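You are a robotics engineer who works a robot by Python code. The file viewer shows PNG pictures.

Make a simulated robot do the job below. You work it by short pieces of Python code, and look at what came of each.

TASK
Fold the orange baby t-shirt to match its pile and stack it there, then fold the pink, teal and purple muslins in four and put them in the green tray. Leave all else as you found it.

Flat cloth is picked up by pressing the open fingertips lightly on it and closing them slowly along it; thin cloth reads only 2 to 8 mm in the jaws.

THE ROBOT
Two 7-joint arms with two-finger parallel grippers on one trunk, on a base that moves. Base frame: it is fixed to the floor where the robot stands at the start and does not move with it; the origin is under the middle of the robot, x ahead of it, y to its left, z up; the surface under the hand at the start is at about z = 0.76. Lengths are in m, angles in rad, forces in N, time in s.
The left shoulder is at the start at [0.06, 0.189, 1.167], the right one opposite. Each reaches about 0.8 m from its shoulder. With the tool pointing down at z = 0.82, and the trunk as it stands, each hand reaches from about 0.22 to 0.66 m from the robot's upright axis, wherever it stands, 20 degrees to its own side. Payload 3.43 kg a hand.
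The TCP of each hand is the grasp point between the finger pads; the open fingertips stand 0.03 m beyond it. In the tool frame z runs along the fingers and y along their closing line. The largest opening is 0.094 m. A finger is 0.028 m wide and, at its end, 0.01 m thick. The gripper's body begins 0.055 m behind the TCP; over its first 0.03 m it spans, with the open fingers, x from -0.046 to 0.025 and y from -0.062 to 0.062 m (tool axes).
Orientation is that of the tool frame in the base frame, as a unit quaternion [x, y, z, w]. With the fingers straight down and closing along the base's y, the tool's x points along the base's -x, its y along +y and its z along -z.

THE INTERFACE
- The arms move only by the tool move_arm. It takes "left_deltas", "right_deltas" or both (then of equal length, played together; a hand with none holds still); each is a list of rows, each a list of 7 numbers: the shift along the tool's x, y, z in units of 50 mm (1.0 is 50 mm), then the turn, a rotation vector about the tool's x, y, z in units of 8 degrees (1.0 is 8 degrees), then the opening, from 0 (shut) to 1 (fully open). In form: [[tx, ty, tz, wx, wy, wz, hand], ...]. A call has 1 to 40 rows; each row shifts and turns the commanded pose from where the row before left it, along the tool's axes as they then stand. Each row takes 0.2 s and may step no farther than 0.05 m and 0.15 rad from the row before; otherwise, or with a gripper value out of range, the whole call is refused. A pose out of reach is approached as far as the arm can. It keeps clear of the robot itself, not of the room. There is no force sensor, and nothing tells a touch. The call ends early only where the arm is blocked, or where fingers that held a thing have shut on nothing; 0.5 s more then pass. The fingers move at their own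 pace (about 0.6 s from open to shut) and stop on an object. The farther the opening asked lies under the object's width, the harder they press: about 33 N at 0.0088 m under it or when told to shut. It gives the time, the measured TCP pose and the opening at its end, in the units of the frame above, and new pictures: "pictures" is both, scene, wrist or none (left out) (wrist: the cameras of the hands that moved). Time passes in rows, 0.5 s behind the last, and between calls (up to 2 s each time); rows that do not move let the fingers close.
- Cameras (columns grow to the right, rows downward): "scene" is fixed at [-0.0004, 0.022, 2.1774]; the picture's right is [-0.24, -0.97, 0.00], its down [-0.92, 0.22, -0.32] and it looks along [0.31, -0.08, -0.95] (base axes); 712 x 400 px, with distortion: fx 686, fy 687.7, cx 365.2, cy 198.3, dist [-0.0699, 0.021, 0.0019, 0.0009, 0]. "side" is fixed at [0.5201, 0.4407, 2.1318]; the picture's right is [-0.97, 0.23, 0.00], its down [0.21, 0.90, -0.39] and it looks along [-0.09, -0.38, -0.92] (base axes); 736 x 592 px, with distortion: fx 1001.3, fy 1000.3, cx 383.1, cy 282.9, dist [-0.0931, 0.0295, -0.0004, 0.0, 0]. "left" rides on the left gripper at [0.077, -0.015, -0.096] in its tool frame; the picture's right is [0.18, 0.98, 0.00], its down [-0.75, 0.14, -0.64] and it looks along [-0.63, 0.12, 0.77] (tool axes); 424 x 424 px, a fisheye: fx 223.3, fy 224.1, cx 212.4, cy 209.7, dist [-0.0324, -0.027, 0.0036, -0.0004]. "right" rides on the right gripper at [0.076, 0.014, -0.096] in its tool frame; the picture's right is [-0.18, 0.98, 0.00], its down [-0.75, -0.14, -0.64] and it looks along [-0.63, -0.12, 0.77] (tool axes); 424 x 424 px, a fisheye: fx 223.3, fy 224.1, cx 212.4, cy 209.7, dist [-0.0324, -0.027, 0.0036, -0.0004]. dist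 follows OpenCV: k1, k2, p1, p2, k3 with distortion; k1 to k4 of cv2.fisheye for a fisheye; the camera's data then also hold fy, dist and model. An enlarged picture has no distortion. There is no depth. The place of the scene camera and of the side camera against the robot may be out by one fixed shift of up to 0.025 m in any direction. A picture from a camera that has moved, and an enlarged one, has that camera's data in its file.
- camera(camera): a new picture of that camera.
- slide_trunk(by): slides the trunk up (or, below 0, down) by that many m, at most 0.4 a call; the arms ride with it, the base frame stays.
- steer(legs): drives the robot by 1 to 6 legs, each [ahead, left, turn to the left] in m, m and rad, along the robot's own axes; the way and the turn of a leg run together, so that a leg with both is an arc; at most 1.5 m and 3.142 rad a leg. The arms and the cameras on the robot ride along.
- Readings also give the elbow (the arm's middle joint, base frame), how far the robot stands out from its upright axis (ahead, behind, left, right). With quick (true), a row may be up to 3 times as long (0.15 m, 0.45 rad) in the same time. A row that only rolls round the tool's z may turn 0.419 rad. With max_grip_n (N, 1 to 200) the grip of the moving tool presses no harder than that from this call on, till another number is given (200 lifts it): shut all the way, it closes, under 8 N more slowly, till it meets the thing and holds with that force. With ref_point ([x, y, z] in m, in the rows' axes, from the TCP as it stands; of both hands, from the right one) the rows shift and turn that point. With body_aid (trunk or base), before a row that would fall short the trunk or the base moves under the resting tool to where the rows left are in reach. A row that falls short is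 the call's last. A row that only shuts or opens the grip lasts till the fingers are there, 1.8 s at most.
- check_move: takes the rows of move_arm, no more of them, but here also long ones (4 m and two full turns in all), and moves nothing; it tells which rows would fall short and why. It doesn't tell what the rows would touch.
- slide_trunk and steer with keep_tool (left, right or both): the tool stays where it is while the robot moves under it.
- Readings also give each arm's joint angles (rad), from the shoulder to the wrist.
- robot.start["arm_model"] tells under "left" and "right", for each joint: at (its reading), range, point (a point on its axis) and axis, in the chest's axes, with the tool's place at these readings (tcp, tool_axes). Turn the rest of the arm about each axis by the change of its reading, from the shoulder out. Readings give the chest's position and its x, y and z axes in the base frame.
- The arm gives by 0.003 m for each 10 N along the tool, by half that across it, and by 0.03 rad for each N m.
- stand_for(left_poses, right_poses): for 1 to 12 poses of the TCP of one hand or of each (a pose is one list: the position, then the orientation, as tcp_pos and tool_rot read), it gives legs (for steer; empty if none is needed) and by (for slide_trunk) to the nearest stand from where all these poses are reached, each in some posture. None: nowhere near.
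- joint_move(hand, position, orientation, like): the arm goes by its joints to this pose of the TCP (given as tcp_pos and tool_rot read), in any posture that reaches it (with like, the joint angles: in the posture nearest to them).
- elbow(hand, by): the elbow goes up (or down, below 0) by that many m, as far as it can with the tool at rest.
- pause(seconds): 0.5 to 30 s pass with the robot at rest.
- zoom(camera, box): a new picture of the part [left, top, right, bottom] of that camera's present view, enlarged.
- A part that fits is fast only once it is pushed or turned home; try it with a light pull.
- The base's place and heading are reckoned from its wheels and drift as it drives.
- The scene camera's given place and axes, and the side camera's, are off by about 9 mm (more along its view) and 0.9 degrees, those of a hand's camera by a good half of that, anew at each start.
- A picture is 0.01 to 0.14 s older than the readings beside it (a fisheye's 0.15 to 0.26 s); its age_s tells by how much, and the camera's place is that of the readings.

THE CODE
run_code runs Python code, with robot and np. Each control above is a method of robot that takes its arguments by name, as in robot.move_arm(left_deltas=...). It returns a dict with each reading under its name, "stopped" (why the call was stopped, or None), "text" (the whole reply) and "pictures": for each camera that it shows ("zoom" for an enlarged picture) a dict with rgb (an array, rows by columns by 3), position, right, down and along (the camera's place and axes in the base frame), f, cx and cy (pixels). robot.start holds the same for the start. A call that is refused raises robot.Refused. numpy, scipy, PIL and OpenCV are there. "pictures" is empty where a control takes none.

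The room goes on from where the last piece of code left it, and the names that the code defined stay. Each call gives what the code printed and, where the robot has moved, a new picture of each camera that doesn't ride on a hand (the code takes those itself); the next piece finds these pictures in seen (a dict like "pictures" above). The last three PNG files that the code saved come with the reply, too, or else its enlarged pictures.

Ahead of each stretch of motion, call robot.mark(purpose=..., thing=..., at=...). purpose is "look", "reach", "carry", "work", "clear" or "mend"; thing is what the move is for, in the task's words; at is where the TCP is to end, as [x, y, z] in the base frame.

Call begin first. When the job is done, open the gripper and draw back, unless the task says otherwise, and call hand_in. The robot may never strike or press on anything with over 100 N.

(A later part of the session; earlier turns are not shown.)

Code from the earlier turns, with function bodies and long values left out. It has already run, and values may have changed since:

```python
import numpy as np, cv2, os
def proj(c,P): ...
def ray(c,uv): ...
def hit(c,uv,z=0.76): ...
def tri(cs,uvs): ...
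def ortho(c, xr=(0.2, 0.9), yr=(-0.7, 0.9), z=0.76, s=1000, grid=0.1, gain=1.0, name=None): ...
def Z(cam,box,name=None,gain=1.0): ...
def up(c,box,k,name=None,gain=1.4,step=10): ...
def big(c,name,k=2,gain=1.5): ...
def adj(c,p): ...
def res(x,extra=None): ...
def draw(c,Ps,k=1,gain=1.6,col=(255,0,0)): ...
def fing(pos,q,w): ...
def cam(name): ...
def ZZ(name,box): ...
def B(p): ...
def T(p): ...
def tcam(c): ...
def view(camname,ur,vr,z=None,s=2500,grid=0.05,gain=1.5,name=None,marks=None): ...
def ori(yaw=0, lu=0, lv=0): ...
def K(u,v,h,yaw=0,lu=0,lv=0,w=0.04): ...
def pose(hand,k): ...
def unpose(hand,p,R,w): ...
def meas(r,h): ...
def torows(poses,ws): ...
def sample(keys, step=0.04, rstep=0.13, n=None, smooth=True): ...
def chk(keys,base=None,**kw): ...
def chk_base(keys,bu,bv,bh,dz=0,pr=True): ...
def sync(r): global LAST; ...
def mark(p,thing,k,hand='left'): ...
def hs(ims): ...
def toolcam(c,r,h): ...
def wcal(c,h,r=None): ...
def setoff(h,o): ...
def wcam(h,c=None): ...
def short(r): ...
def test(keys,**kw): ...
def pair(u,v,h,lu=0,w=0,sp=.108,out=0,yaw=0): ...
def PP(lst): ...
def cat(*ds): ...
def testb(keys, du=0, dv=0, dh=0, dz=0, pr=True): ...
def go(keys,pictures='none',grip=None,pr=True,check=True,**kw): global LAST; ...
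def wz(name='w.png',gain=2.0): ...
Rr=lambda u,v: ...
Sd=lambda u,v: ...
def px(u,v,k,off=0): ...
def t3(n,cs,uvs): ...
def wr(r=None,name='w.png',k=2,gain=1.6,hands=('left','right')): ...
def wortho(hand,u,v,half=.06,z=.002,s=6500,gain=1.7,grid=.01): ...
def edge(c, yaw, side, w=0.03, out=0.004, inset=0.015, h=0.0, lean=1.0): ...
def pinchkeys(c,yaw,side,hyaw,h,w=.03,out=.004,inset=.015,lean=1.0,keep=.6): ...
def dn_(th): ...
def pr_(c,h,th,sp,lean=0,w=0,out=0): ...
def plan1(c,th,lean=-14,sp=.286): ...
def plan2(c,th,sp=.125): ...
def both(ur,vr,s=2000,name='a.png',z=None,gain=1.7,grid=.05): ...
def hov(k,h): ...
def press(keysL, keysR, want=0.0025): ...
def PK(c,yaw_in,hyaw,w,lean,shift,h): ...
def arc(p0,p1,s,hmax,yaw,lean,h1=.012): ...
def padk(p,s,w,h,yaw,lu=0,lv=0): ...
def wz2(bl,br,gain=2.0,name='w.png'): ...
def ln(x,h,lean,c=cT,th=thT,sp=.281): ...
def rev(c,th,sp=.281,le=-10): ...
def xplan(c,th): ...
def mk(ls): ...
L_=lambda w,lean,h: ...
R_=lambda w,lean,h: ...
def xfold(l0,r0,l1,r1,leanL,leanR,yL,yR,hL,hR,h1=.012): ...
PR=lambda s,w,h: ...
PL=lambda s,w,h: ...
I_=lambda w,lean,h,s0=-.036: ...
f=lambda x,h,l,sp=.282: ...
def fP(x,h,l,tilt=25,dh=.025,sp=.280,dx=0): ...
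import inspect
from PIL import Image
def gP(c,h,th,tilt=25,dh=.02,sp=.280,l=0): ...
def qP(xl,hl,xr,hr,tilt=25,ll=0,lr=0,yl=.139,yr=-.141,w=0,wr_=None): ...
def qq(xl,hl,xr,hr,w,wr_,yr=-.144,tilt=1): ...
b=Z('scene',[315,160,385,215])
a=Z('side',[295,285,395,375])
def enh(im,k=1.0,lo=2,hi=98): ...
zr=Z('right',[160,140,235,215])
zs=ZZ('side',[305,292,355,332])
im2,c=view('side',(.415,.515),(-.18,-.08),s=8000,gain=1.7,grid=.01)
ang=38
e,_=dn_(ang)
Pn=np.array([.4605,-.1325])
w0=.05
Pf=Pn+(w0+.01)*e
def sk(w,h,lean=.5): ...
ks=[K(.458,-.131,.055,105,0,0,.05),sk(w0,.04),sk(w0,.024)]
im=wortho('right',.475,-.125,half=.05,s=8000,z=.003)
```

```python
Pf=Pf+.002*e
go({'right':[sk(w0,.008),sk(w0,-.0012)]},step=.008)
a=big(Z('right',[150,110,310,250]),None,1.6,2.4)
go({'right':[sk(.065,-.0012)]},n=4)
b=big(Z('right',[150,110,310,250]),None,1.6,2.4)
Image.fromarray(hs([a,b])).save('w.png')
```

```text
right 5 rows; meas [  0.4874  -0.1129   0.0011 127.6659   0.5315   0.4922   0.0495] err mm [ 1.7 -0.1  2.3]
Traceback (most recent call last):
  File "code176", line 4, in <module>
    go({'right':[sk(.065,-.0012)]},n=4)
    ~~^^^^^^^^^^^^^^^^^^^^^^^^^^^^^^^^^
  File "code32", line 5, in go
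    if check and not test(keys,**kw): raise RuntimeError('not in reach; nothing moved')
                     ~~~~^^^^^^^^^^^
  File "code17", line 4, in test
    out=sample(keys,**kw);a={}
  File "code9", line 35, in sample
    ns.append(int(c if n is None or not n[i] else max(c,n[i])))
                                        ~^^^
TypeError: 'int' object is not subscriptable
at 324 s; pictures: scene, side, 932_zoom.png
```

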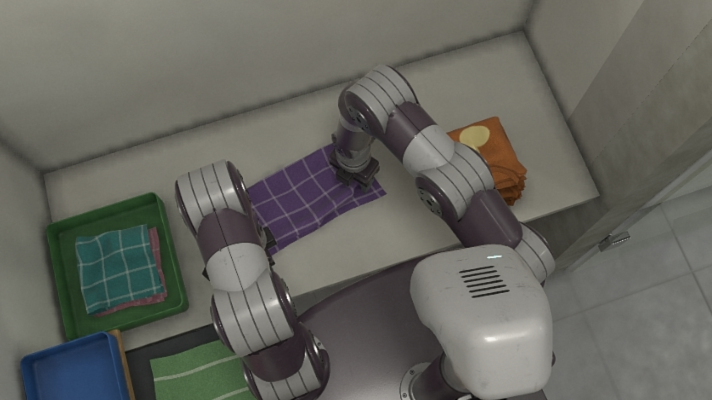

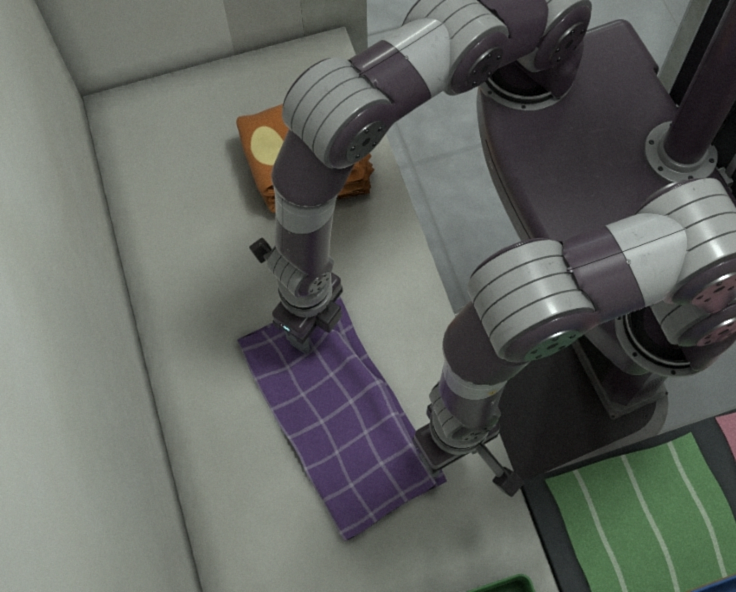

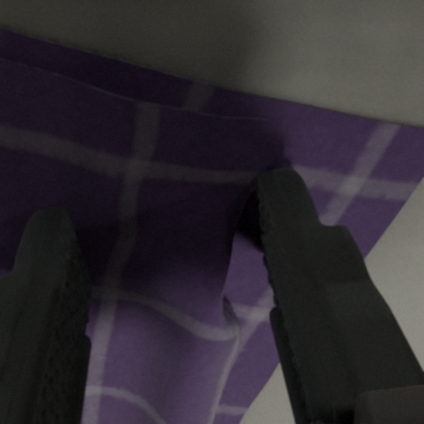

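```python
go({'right':[sk(.053,.0002),sk(.066,.0002)]},n=[1,3])
b=big(Z('right',[150,110,330,260]),None,2,2.6)
im=wortho('right',.475,-.125,half=.05,s=8000,z=.003,gain=2.4)
Image.fromarray(hs([b,im])).save('w.png')
```

```text
right 4 rows; meas [  0.4822  -0.1174   0.0009 128.0267   0.2831   0.759    0.0655] err mm [2.8 0.3 0.7]
at 325 s; pictures: scene, side, w.png
```

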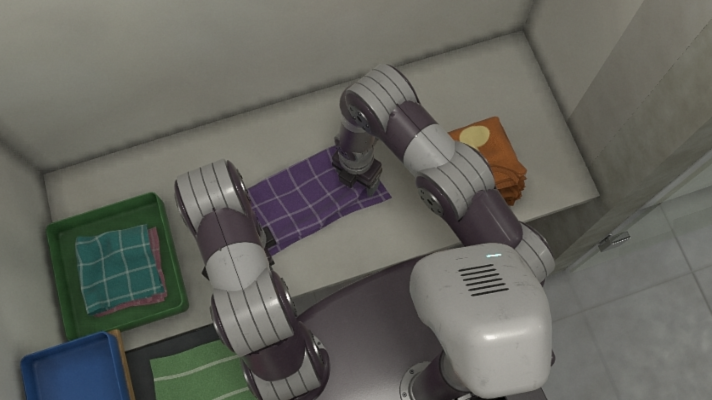

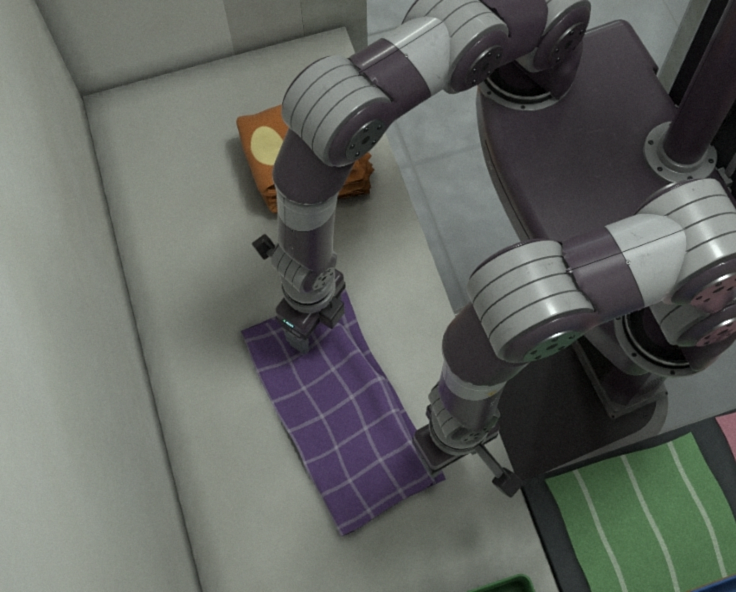

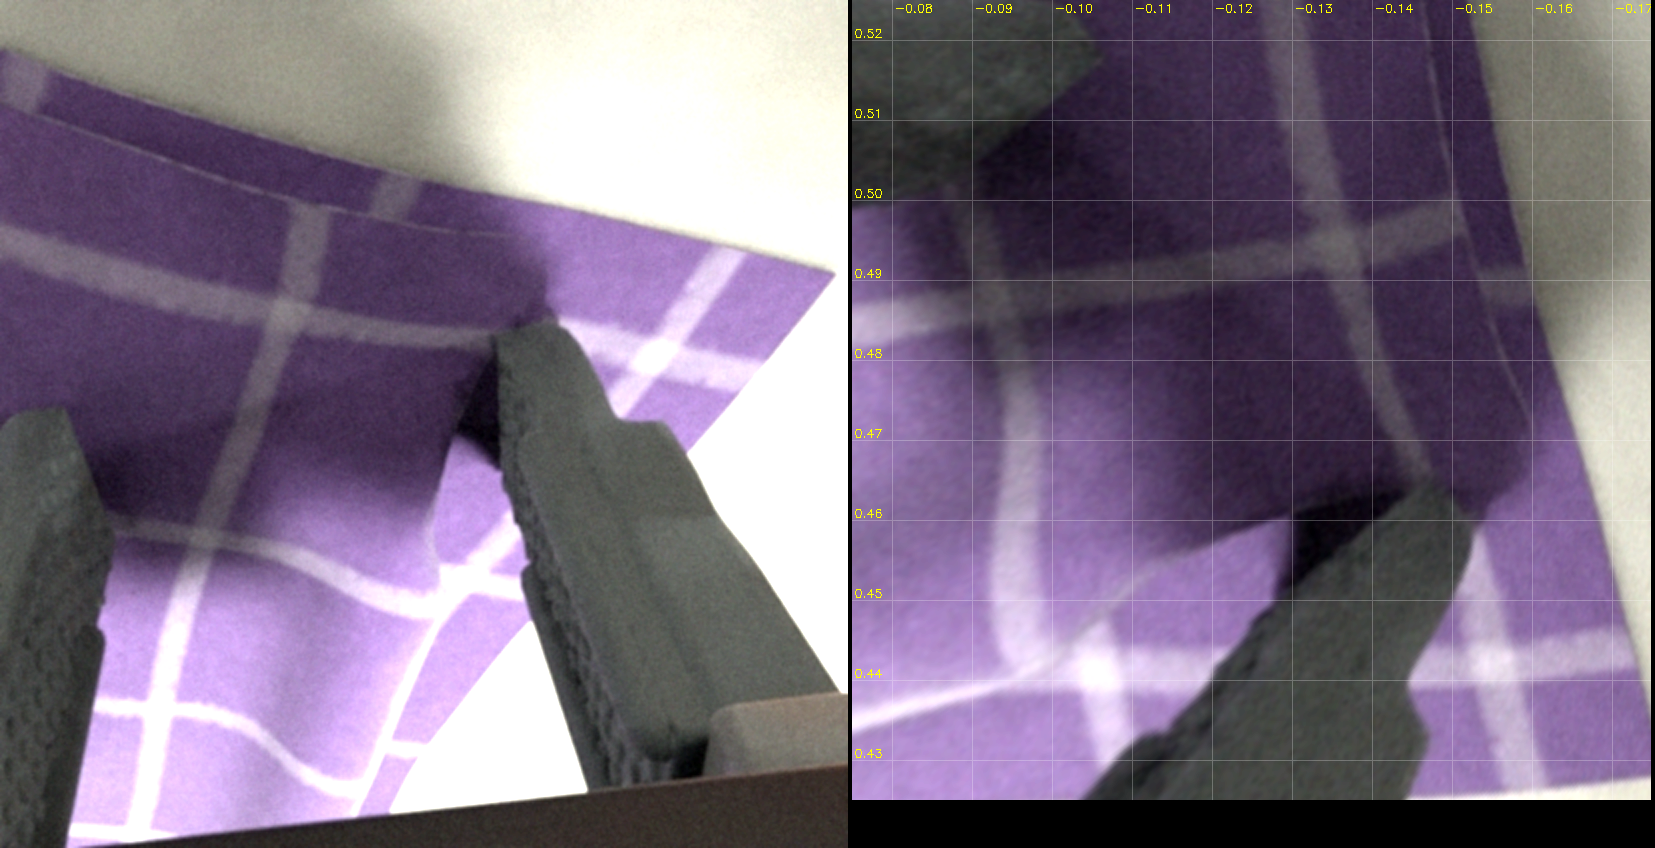

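```python
go({'right':[sk(.066,-.0006,1.3)]},n=[1])
go({'right':[sk(.079,-.0006,1.15)]},n=[3])
b=big(Z('right',[150,110,330,260]),None,2,2.6)
im=wortho('right',.475,-.135,half=.05,s=8000,z=.003,gain=2.4)
Image.fromarray(hs([b,im])).save('w.png')
```

```text
right 1 rows; meas [  0.4816  -0.1177   0.0006 128.1319   0.9131   1.1995   0.0655] err mm [2.2 0.  1.2]
right 3 rows; meas [  0.477   -0.1209   0.0009 128.1319   0.5475   1.0069   0.0788] err mm [2.7 0.9 1.5]
at 326 s; pictures: scene, side, w.png
```

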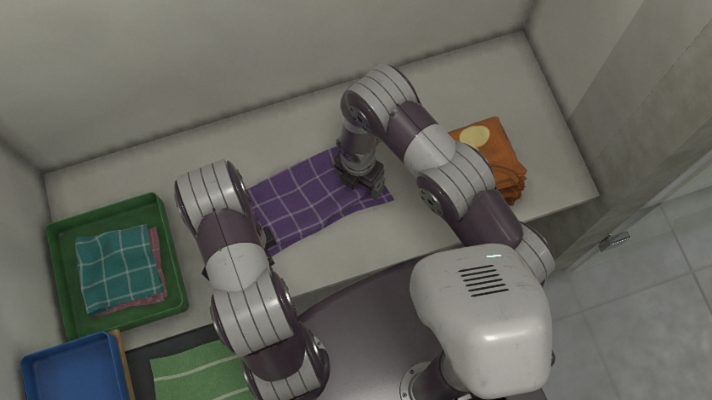

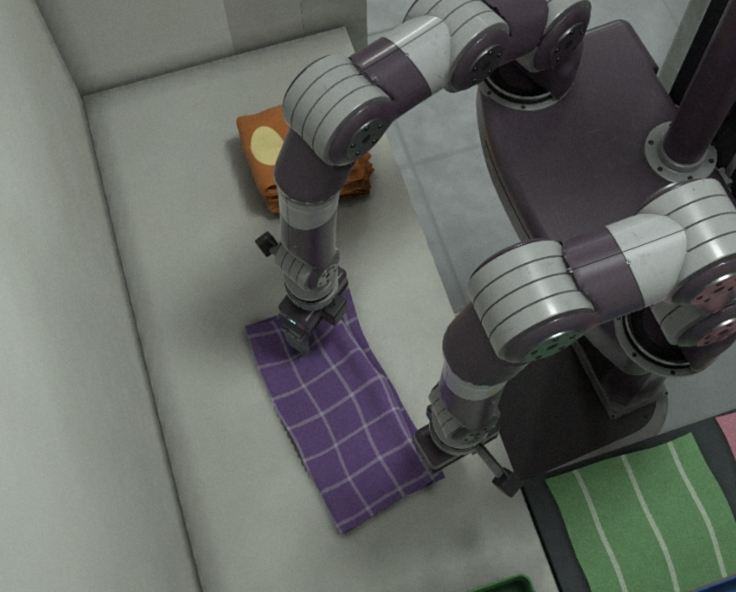

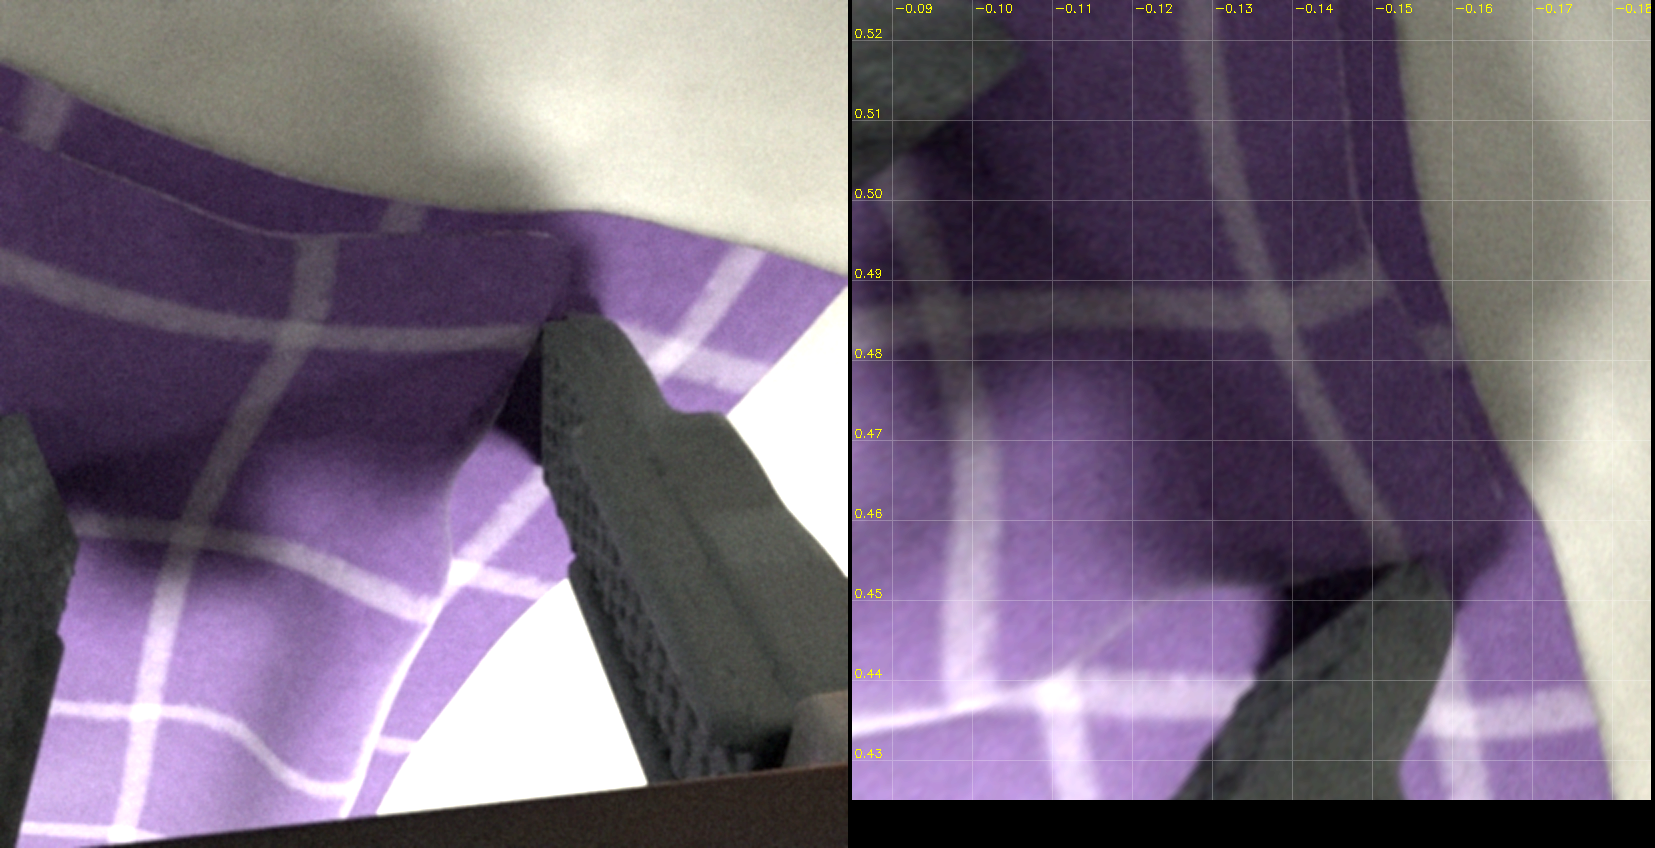

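```python
go({'right':[sk(.082,-.0003,1.55),sk(.094,-.0003,1.45)]},n=[1,3])
b=big(Z('right',[170,110,350,260]),None,2,2.6)
im=wortho('right',.465,-.14,half=.05,s=8000,z=.003,gain=2.4)
Image.fromarray(hs([b,im])).save('w.png')
```

```text
right 4 rows; meas [  0.4703  -0.126    0.0005 128.1319   0.7313   0.3852   0.094 ] err mm [1.9 0.4 0.8]
at 327 s; pictures: scene, side, w.png
```

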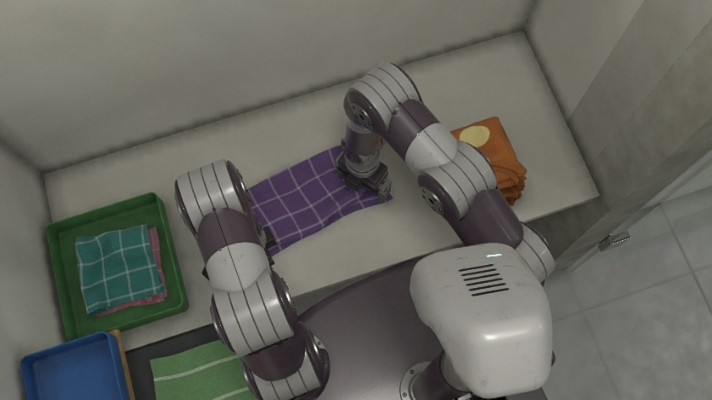

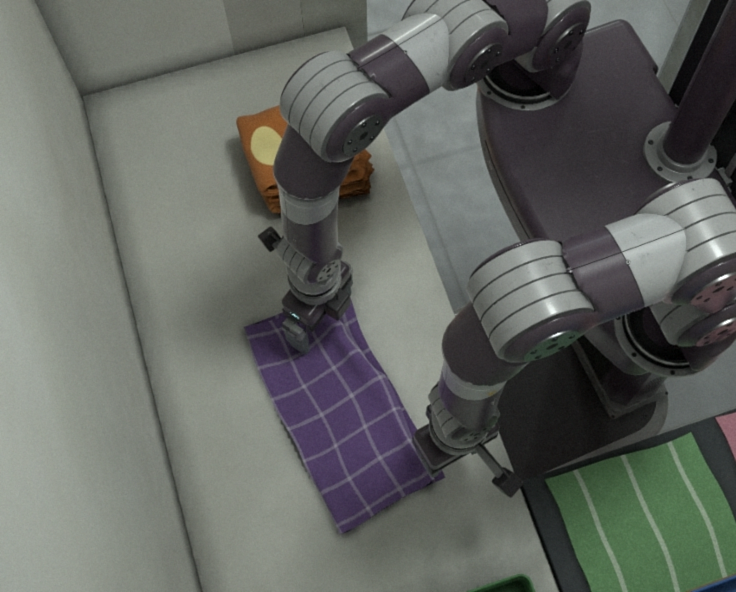

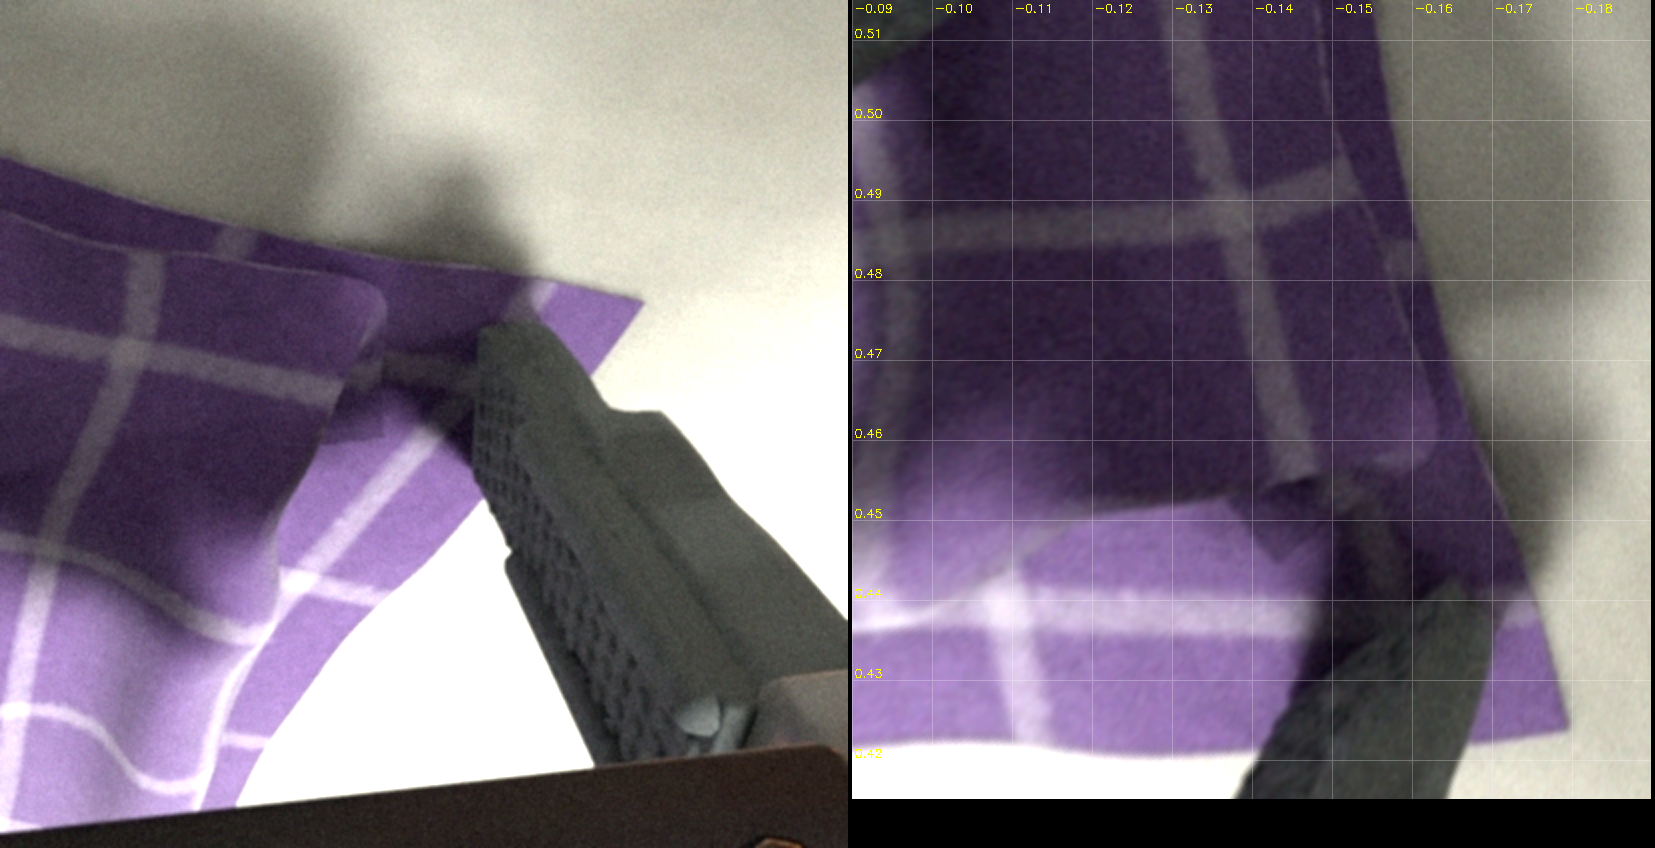

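```python
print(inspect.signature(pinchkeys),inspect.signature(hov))
ks=[sk(.094,.03,1.0),K(.477,-.124,.055,90,2,0,.07),K(.48,-.126,.055,40,2,0,.04),K(.48,-.127,.04,14,0,0,.032)]
print(test({'right':ks}))
mark('mend','purple muslin',K(.479,-.128,0,14),'right')
go({'right':ks},step=.025)
b=big(Z('right',[110,100,320,290]),None,2,2.2)
im=wortho('right',.465,-.135,half=.05,s=8000,z=.003,gain=2.2)
Image.fromarray(hs([b,im])).save('w.png')
```

```text
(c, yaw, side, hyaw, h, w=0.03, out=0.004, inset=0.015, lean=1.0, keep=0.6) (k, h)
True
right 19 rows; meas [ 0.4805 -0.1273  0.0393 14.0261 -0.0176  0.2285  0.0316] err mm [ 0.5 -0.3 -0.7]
at 331 s; pictures: scene, side, w.png
```

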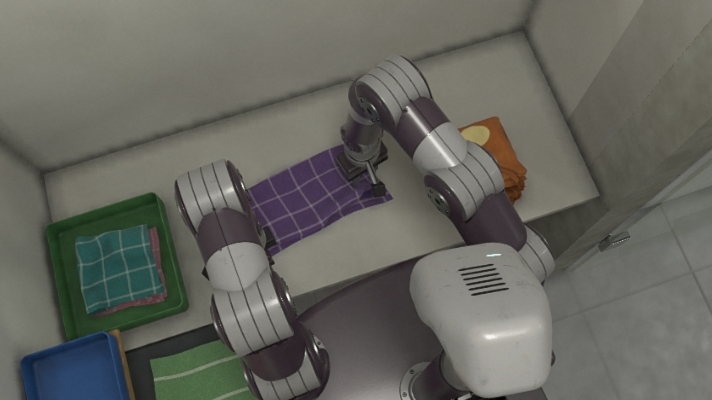

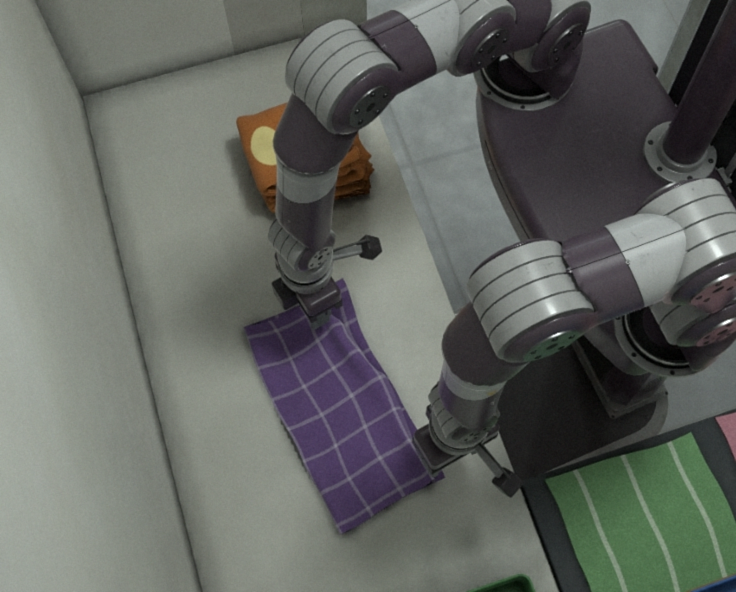

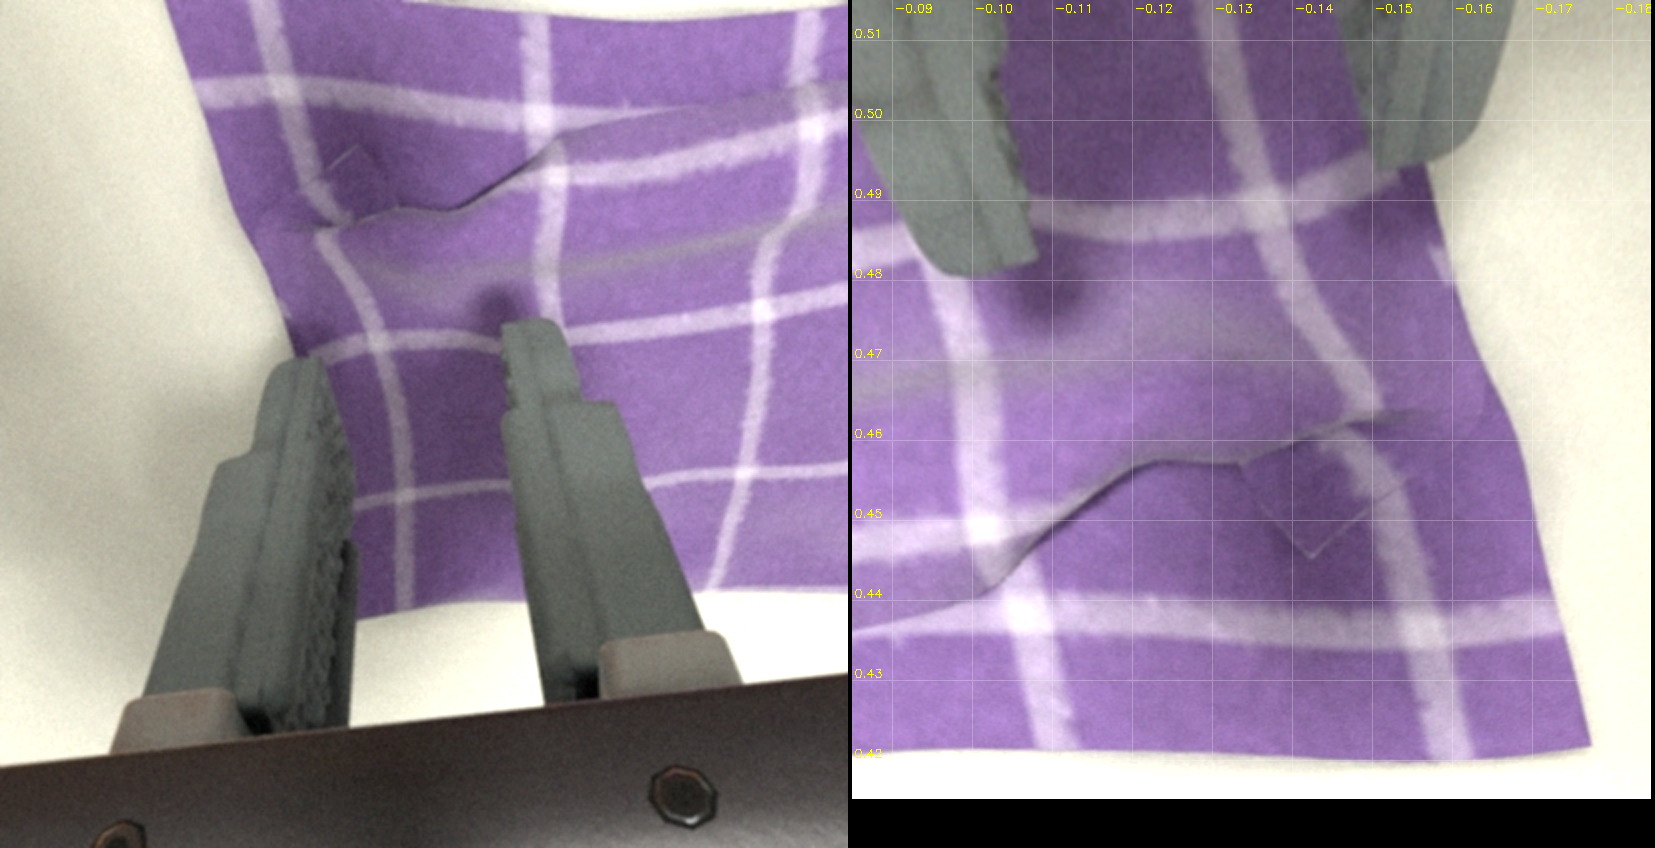

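```python
cq=np.array([.481,-.1285])
def rk(w,h,du=0,dv=0,lu=0): return K(cq[0]+du,cq[1]+dv,h,14,lu,0,w)
go({'right':[rk(.032,.008),rk(.032,-.002),rk(.02,-.002),rk(.01,-.0015),rk(0,-.001),rk(0,-.001)]},step=.014,n=[0,2,2,2,2,1])
a=big(Z('right',[130,100,300,250]),None,1.8,2.2)
go({'right':[rk(0,.018,.001,.003),rk(0,.038,.006,.007)]},step=.012)
b=big(Z('right',[130,100,300,250]),None,1.8,2.2)
Image.fromarray(hs([a,b])).save('w.png')
b=Z('scene',[325,160,405,220])
Image.fromarray(big(b,None,1.5,1.9)).save('b.png')
```

```text
right 12 rows; meas [ 0.4829 -0.1295  0.0008 14.0261 -0.3604  0.202   0.0051] err mm [ 1.9 -1.   1.8]
right 4 rows; meas [ 0.4874 -0.1223  0.0377 14.0261 -0.1407  0.3339  0.0023] err mm [ 0.4 -0.8 -0.3]
at 341 s; pictures: scene, side, w.png, b.png
```

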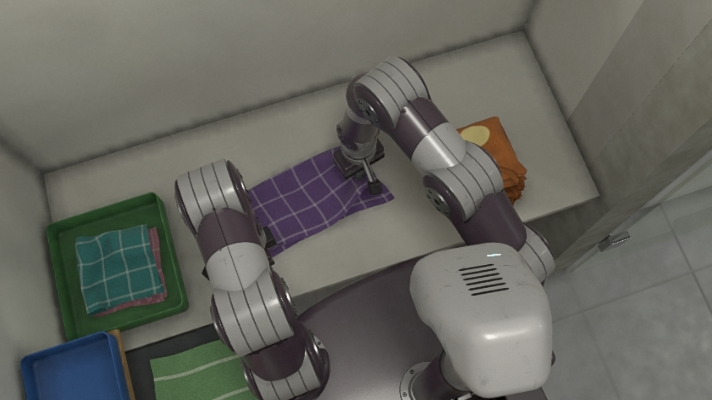

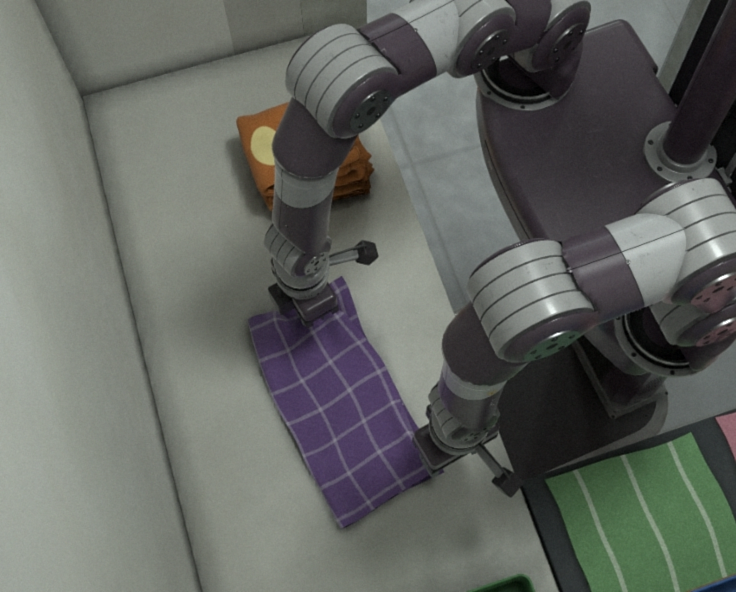

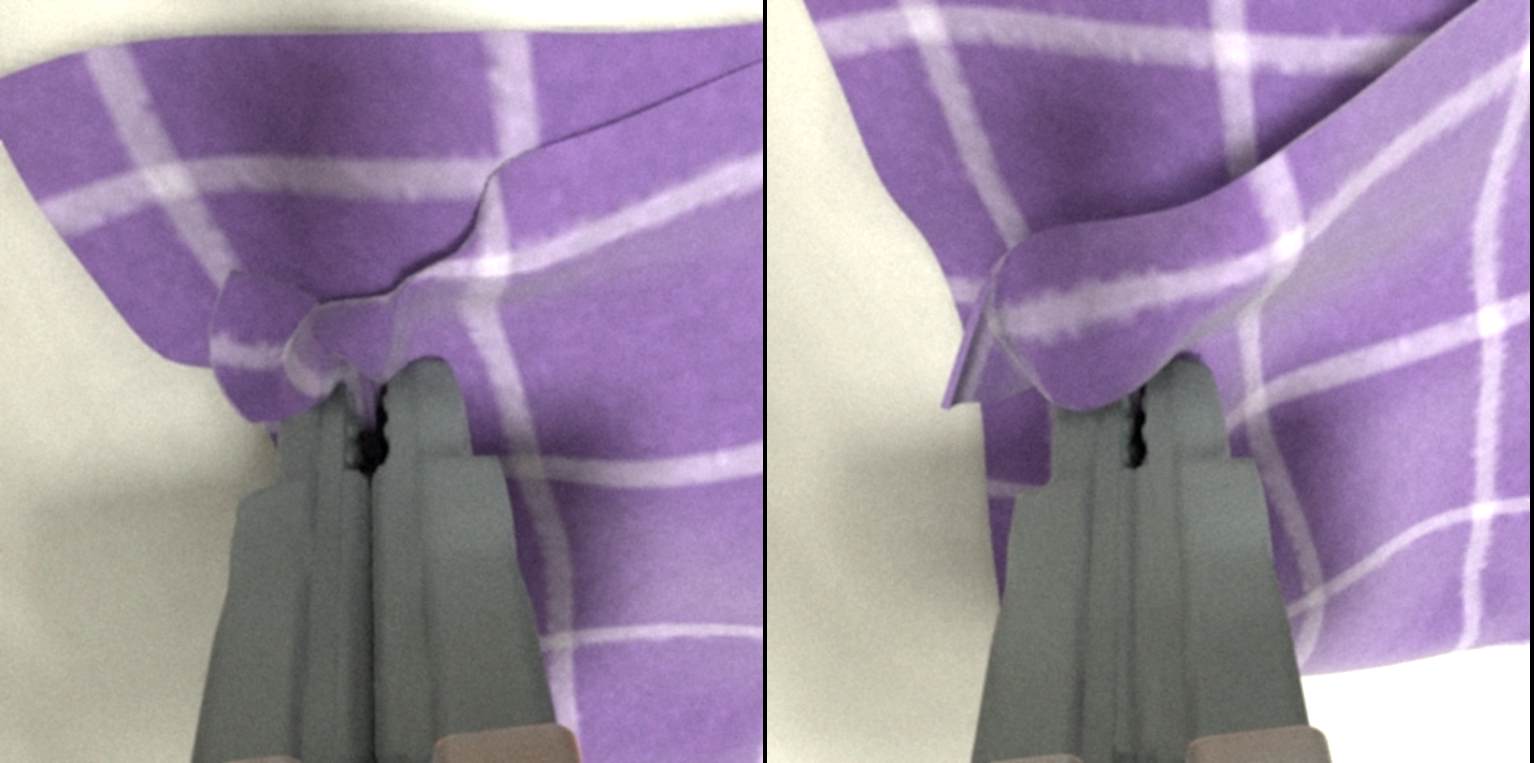

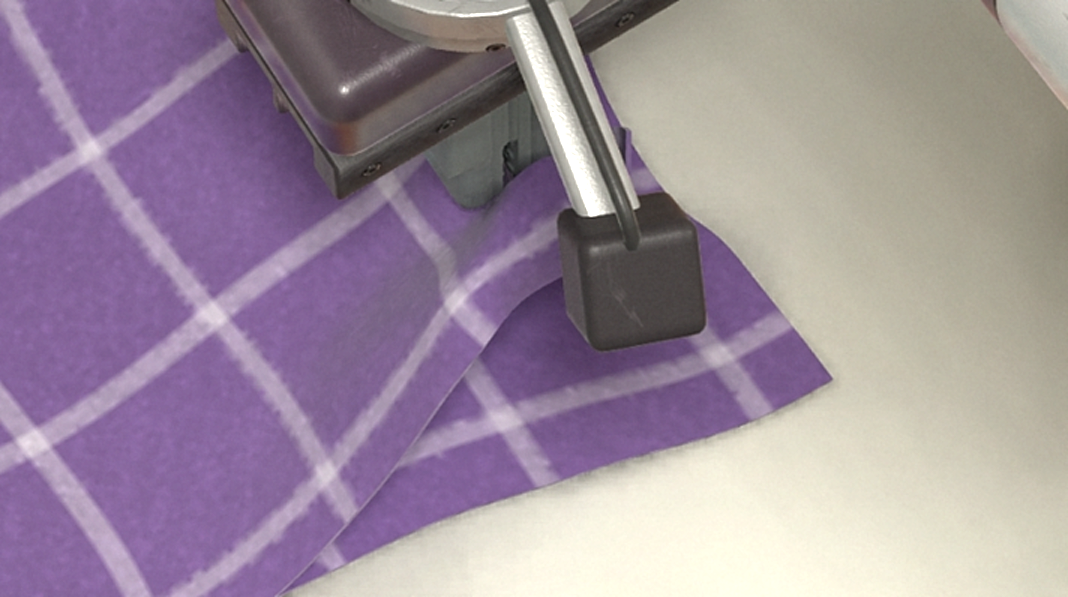

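```python
both((.33,.63),(-.24,.24),s=1750,gain=1.8)
im=wortho('right',.465,-.135,half=.06,s=7000,z=.003,gain=2.2)
Image.fromarray(im).save('w.png')
```

```text
at 341 s; pictures: a.png, w.png
```

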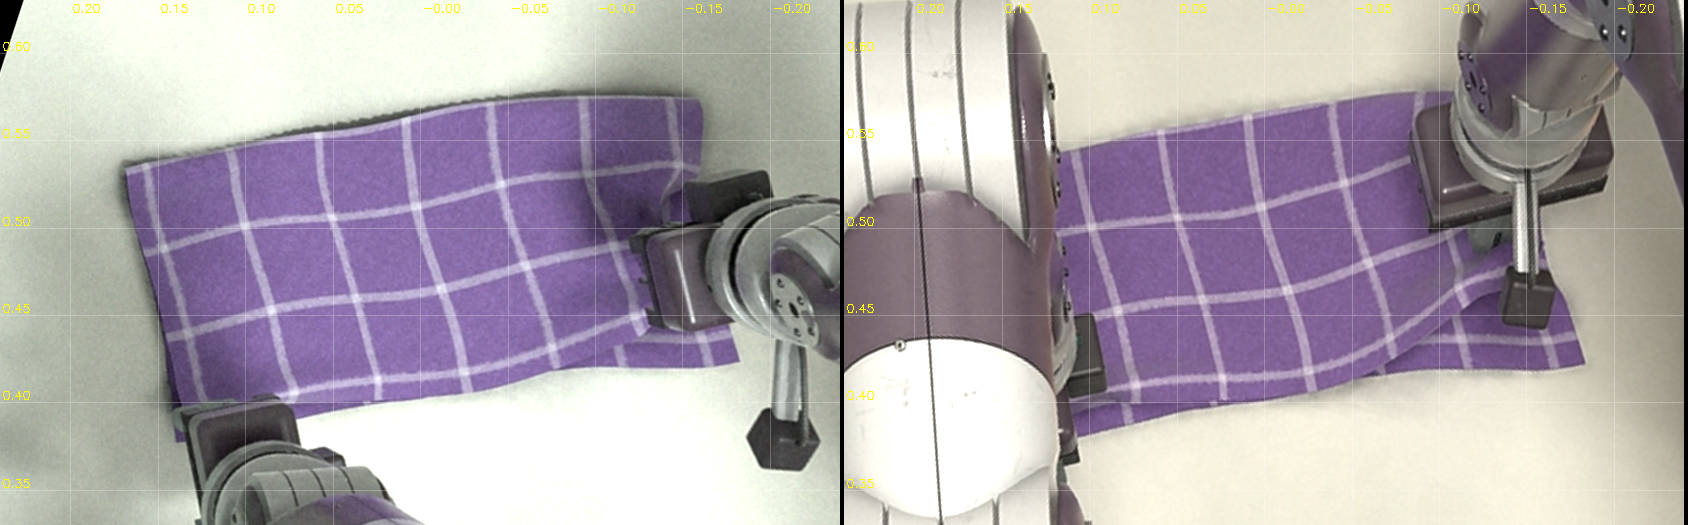

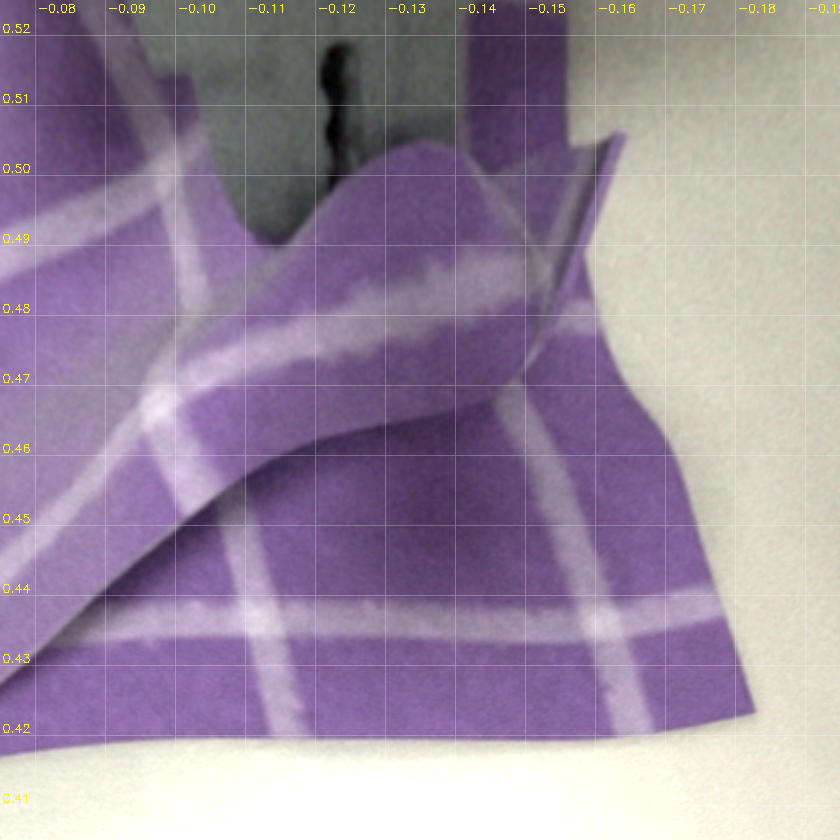

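```python
def rr(v,h,w,u=.4765): 
    _,n=dn_(14);return K(*(np.array([u,v])-n*w/2),h,14,0,0,w)
go({'right':[rr(-.118,.02,0),rr(-.118,.019,.02),rr(-.118,.021,.045),rr(-.12,.045,.045,.474)]},step=.012,n=[0,2,2,0])
b=big(Z('right',[110,100,320,290]),None,2,2.2)
im=wortho('right',.465,-.135,half=.06,s=7000,z=.003,gain=2.2)
Image.fromarray(hs([b,im])).save('w.png')
both((.33,.63),(-.24,.24),s=1750,gain=1.8)
```

```text
right 9 rows; meas [ 0.4801 -0.1423  0.045  13.9131 -0.1143 -0.0087  0.0445] err mm [ 0.6 -0.4  0. ]
at 344 s; pictures: scene, side, w.png, a.png
```

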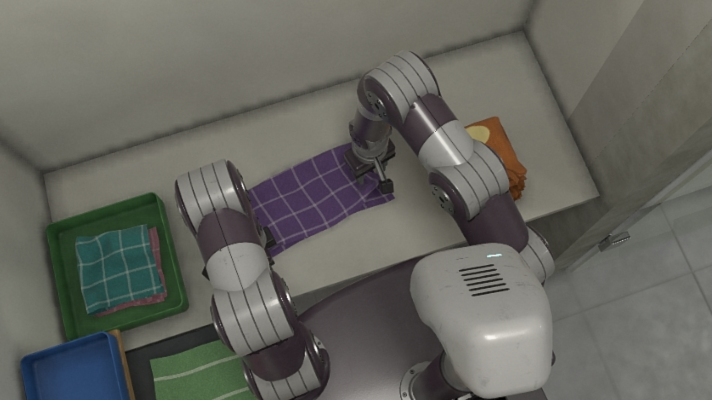

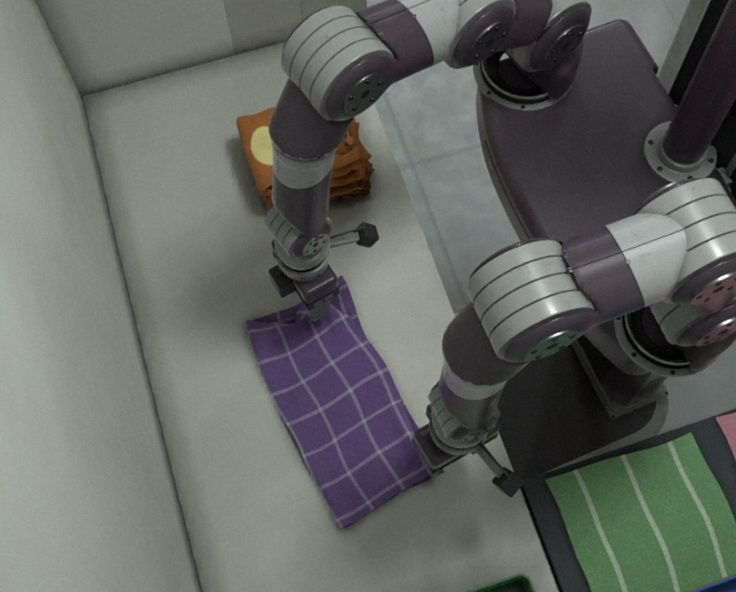

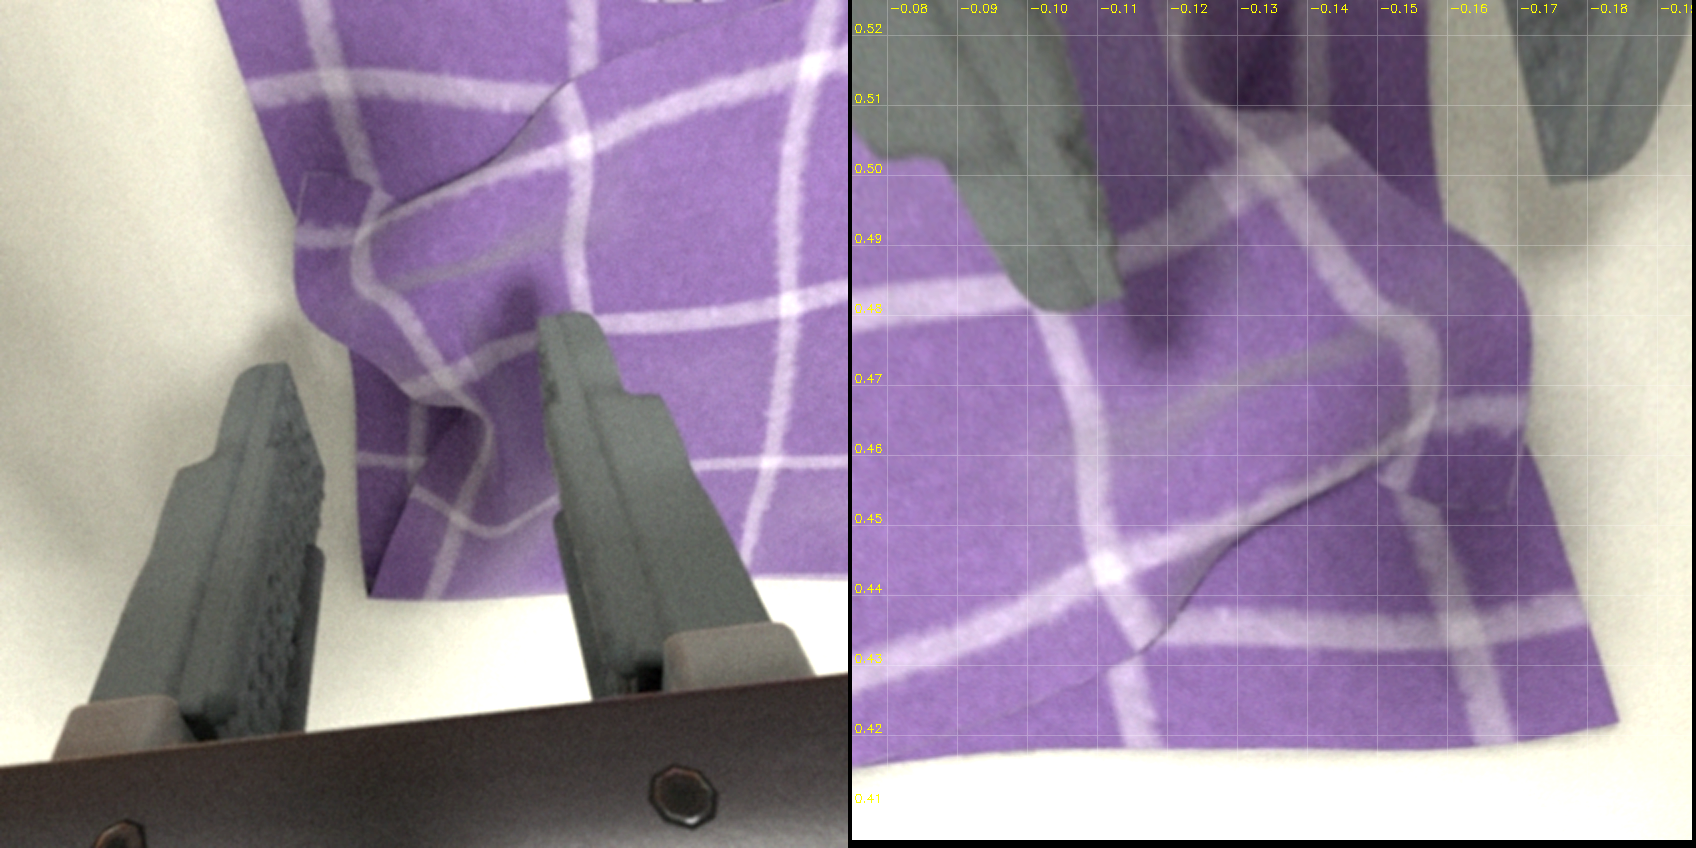

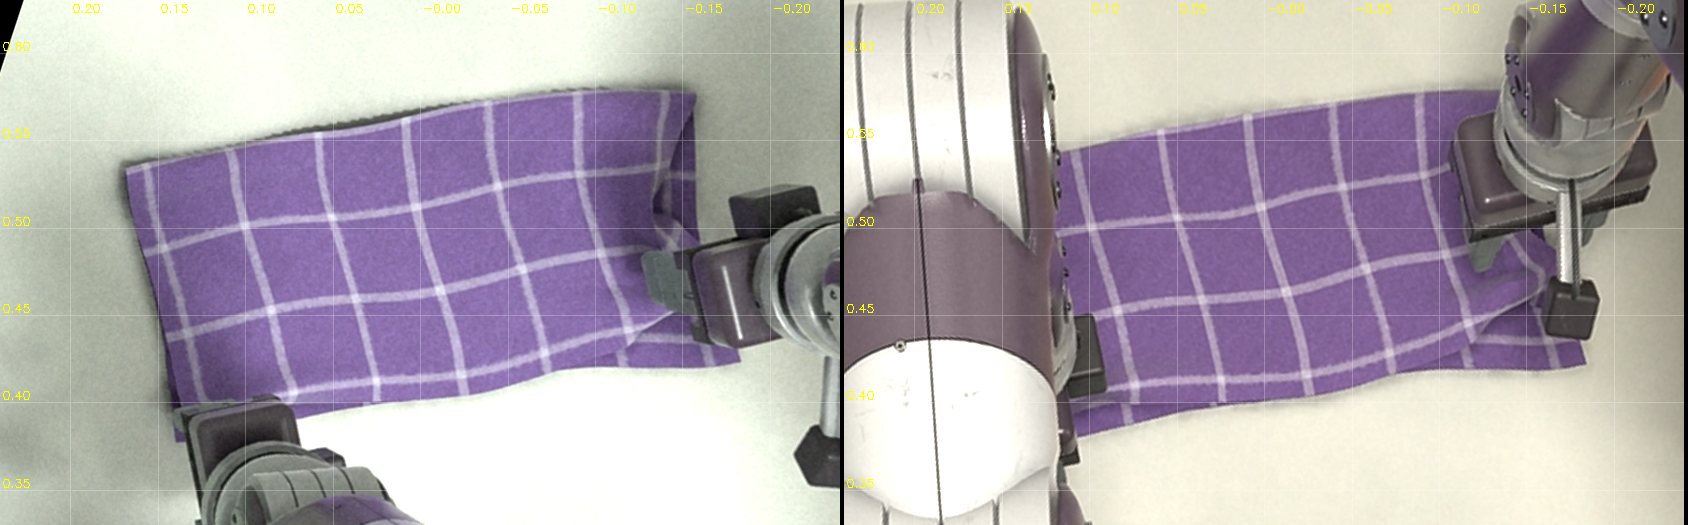

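```python
zr=Z('right',[150,115,260,255]);zs=ZZ('side',[240,270,370,375]);zc=ZZ('scene',[335,150,415,210])
Image.fromarray(enh(zr['rgb'],2.3,1,85)).save('w.png')
Image.fromarray(enh(zs['rgb'],1.5,1,70)).save('a.png')
Image.fromarray(enh(zc['rgb'],1.5,1,70)).save('b.png')
```

```text
at 344 s; pictures: w.png, a.png, b.png
```

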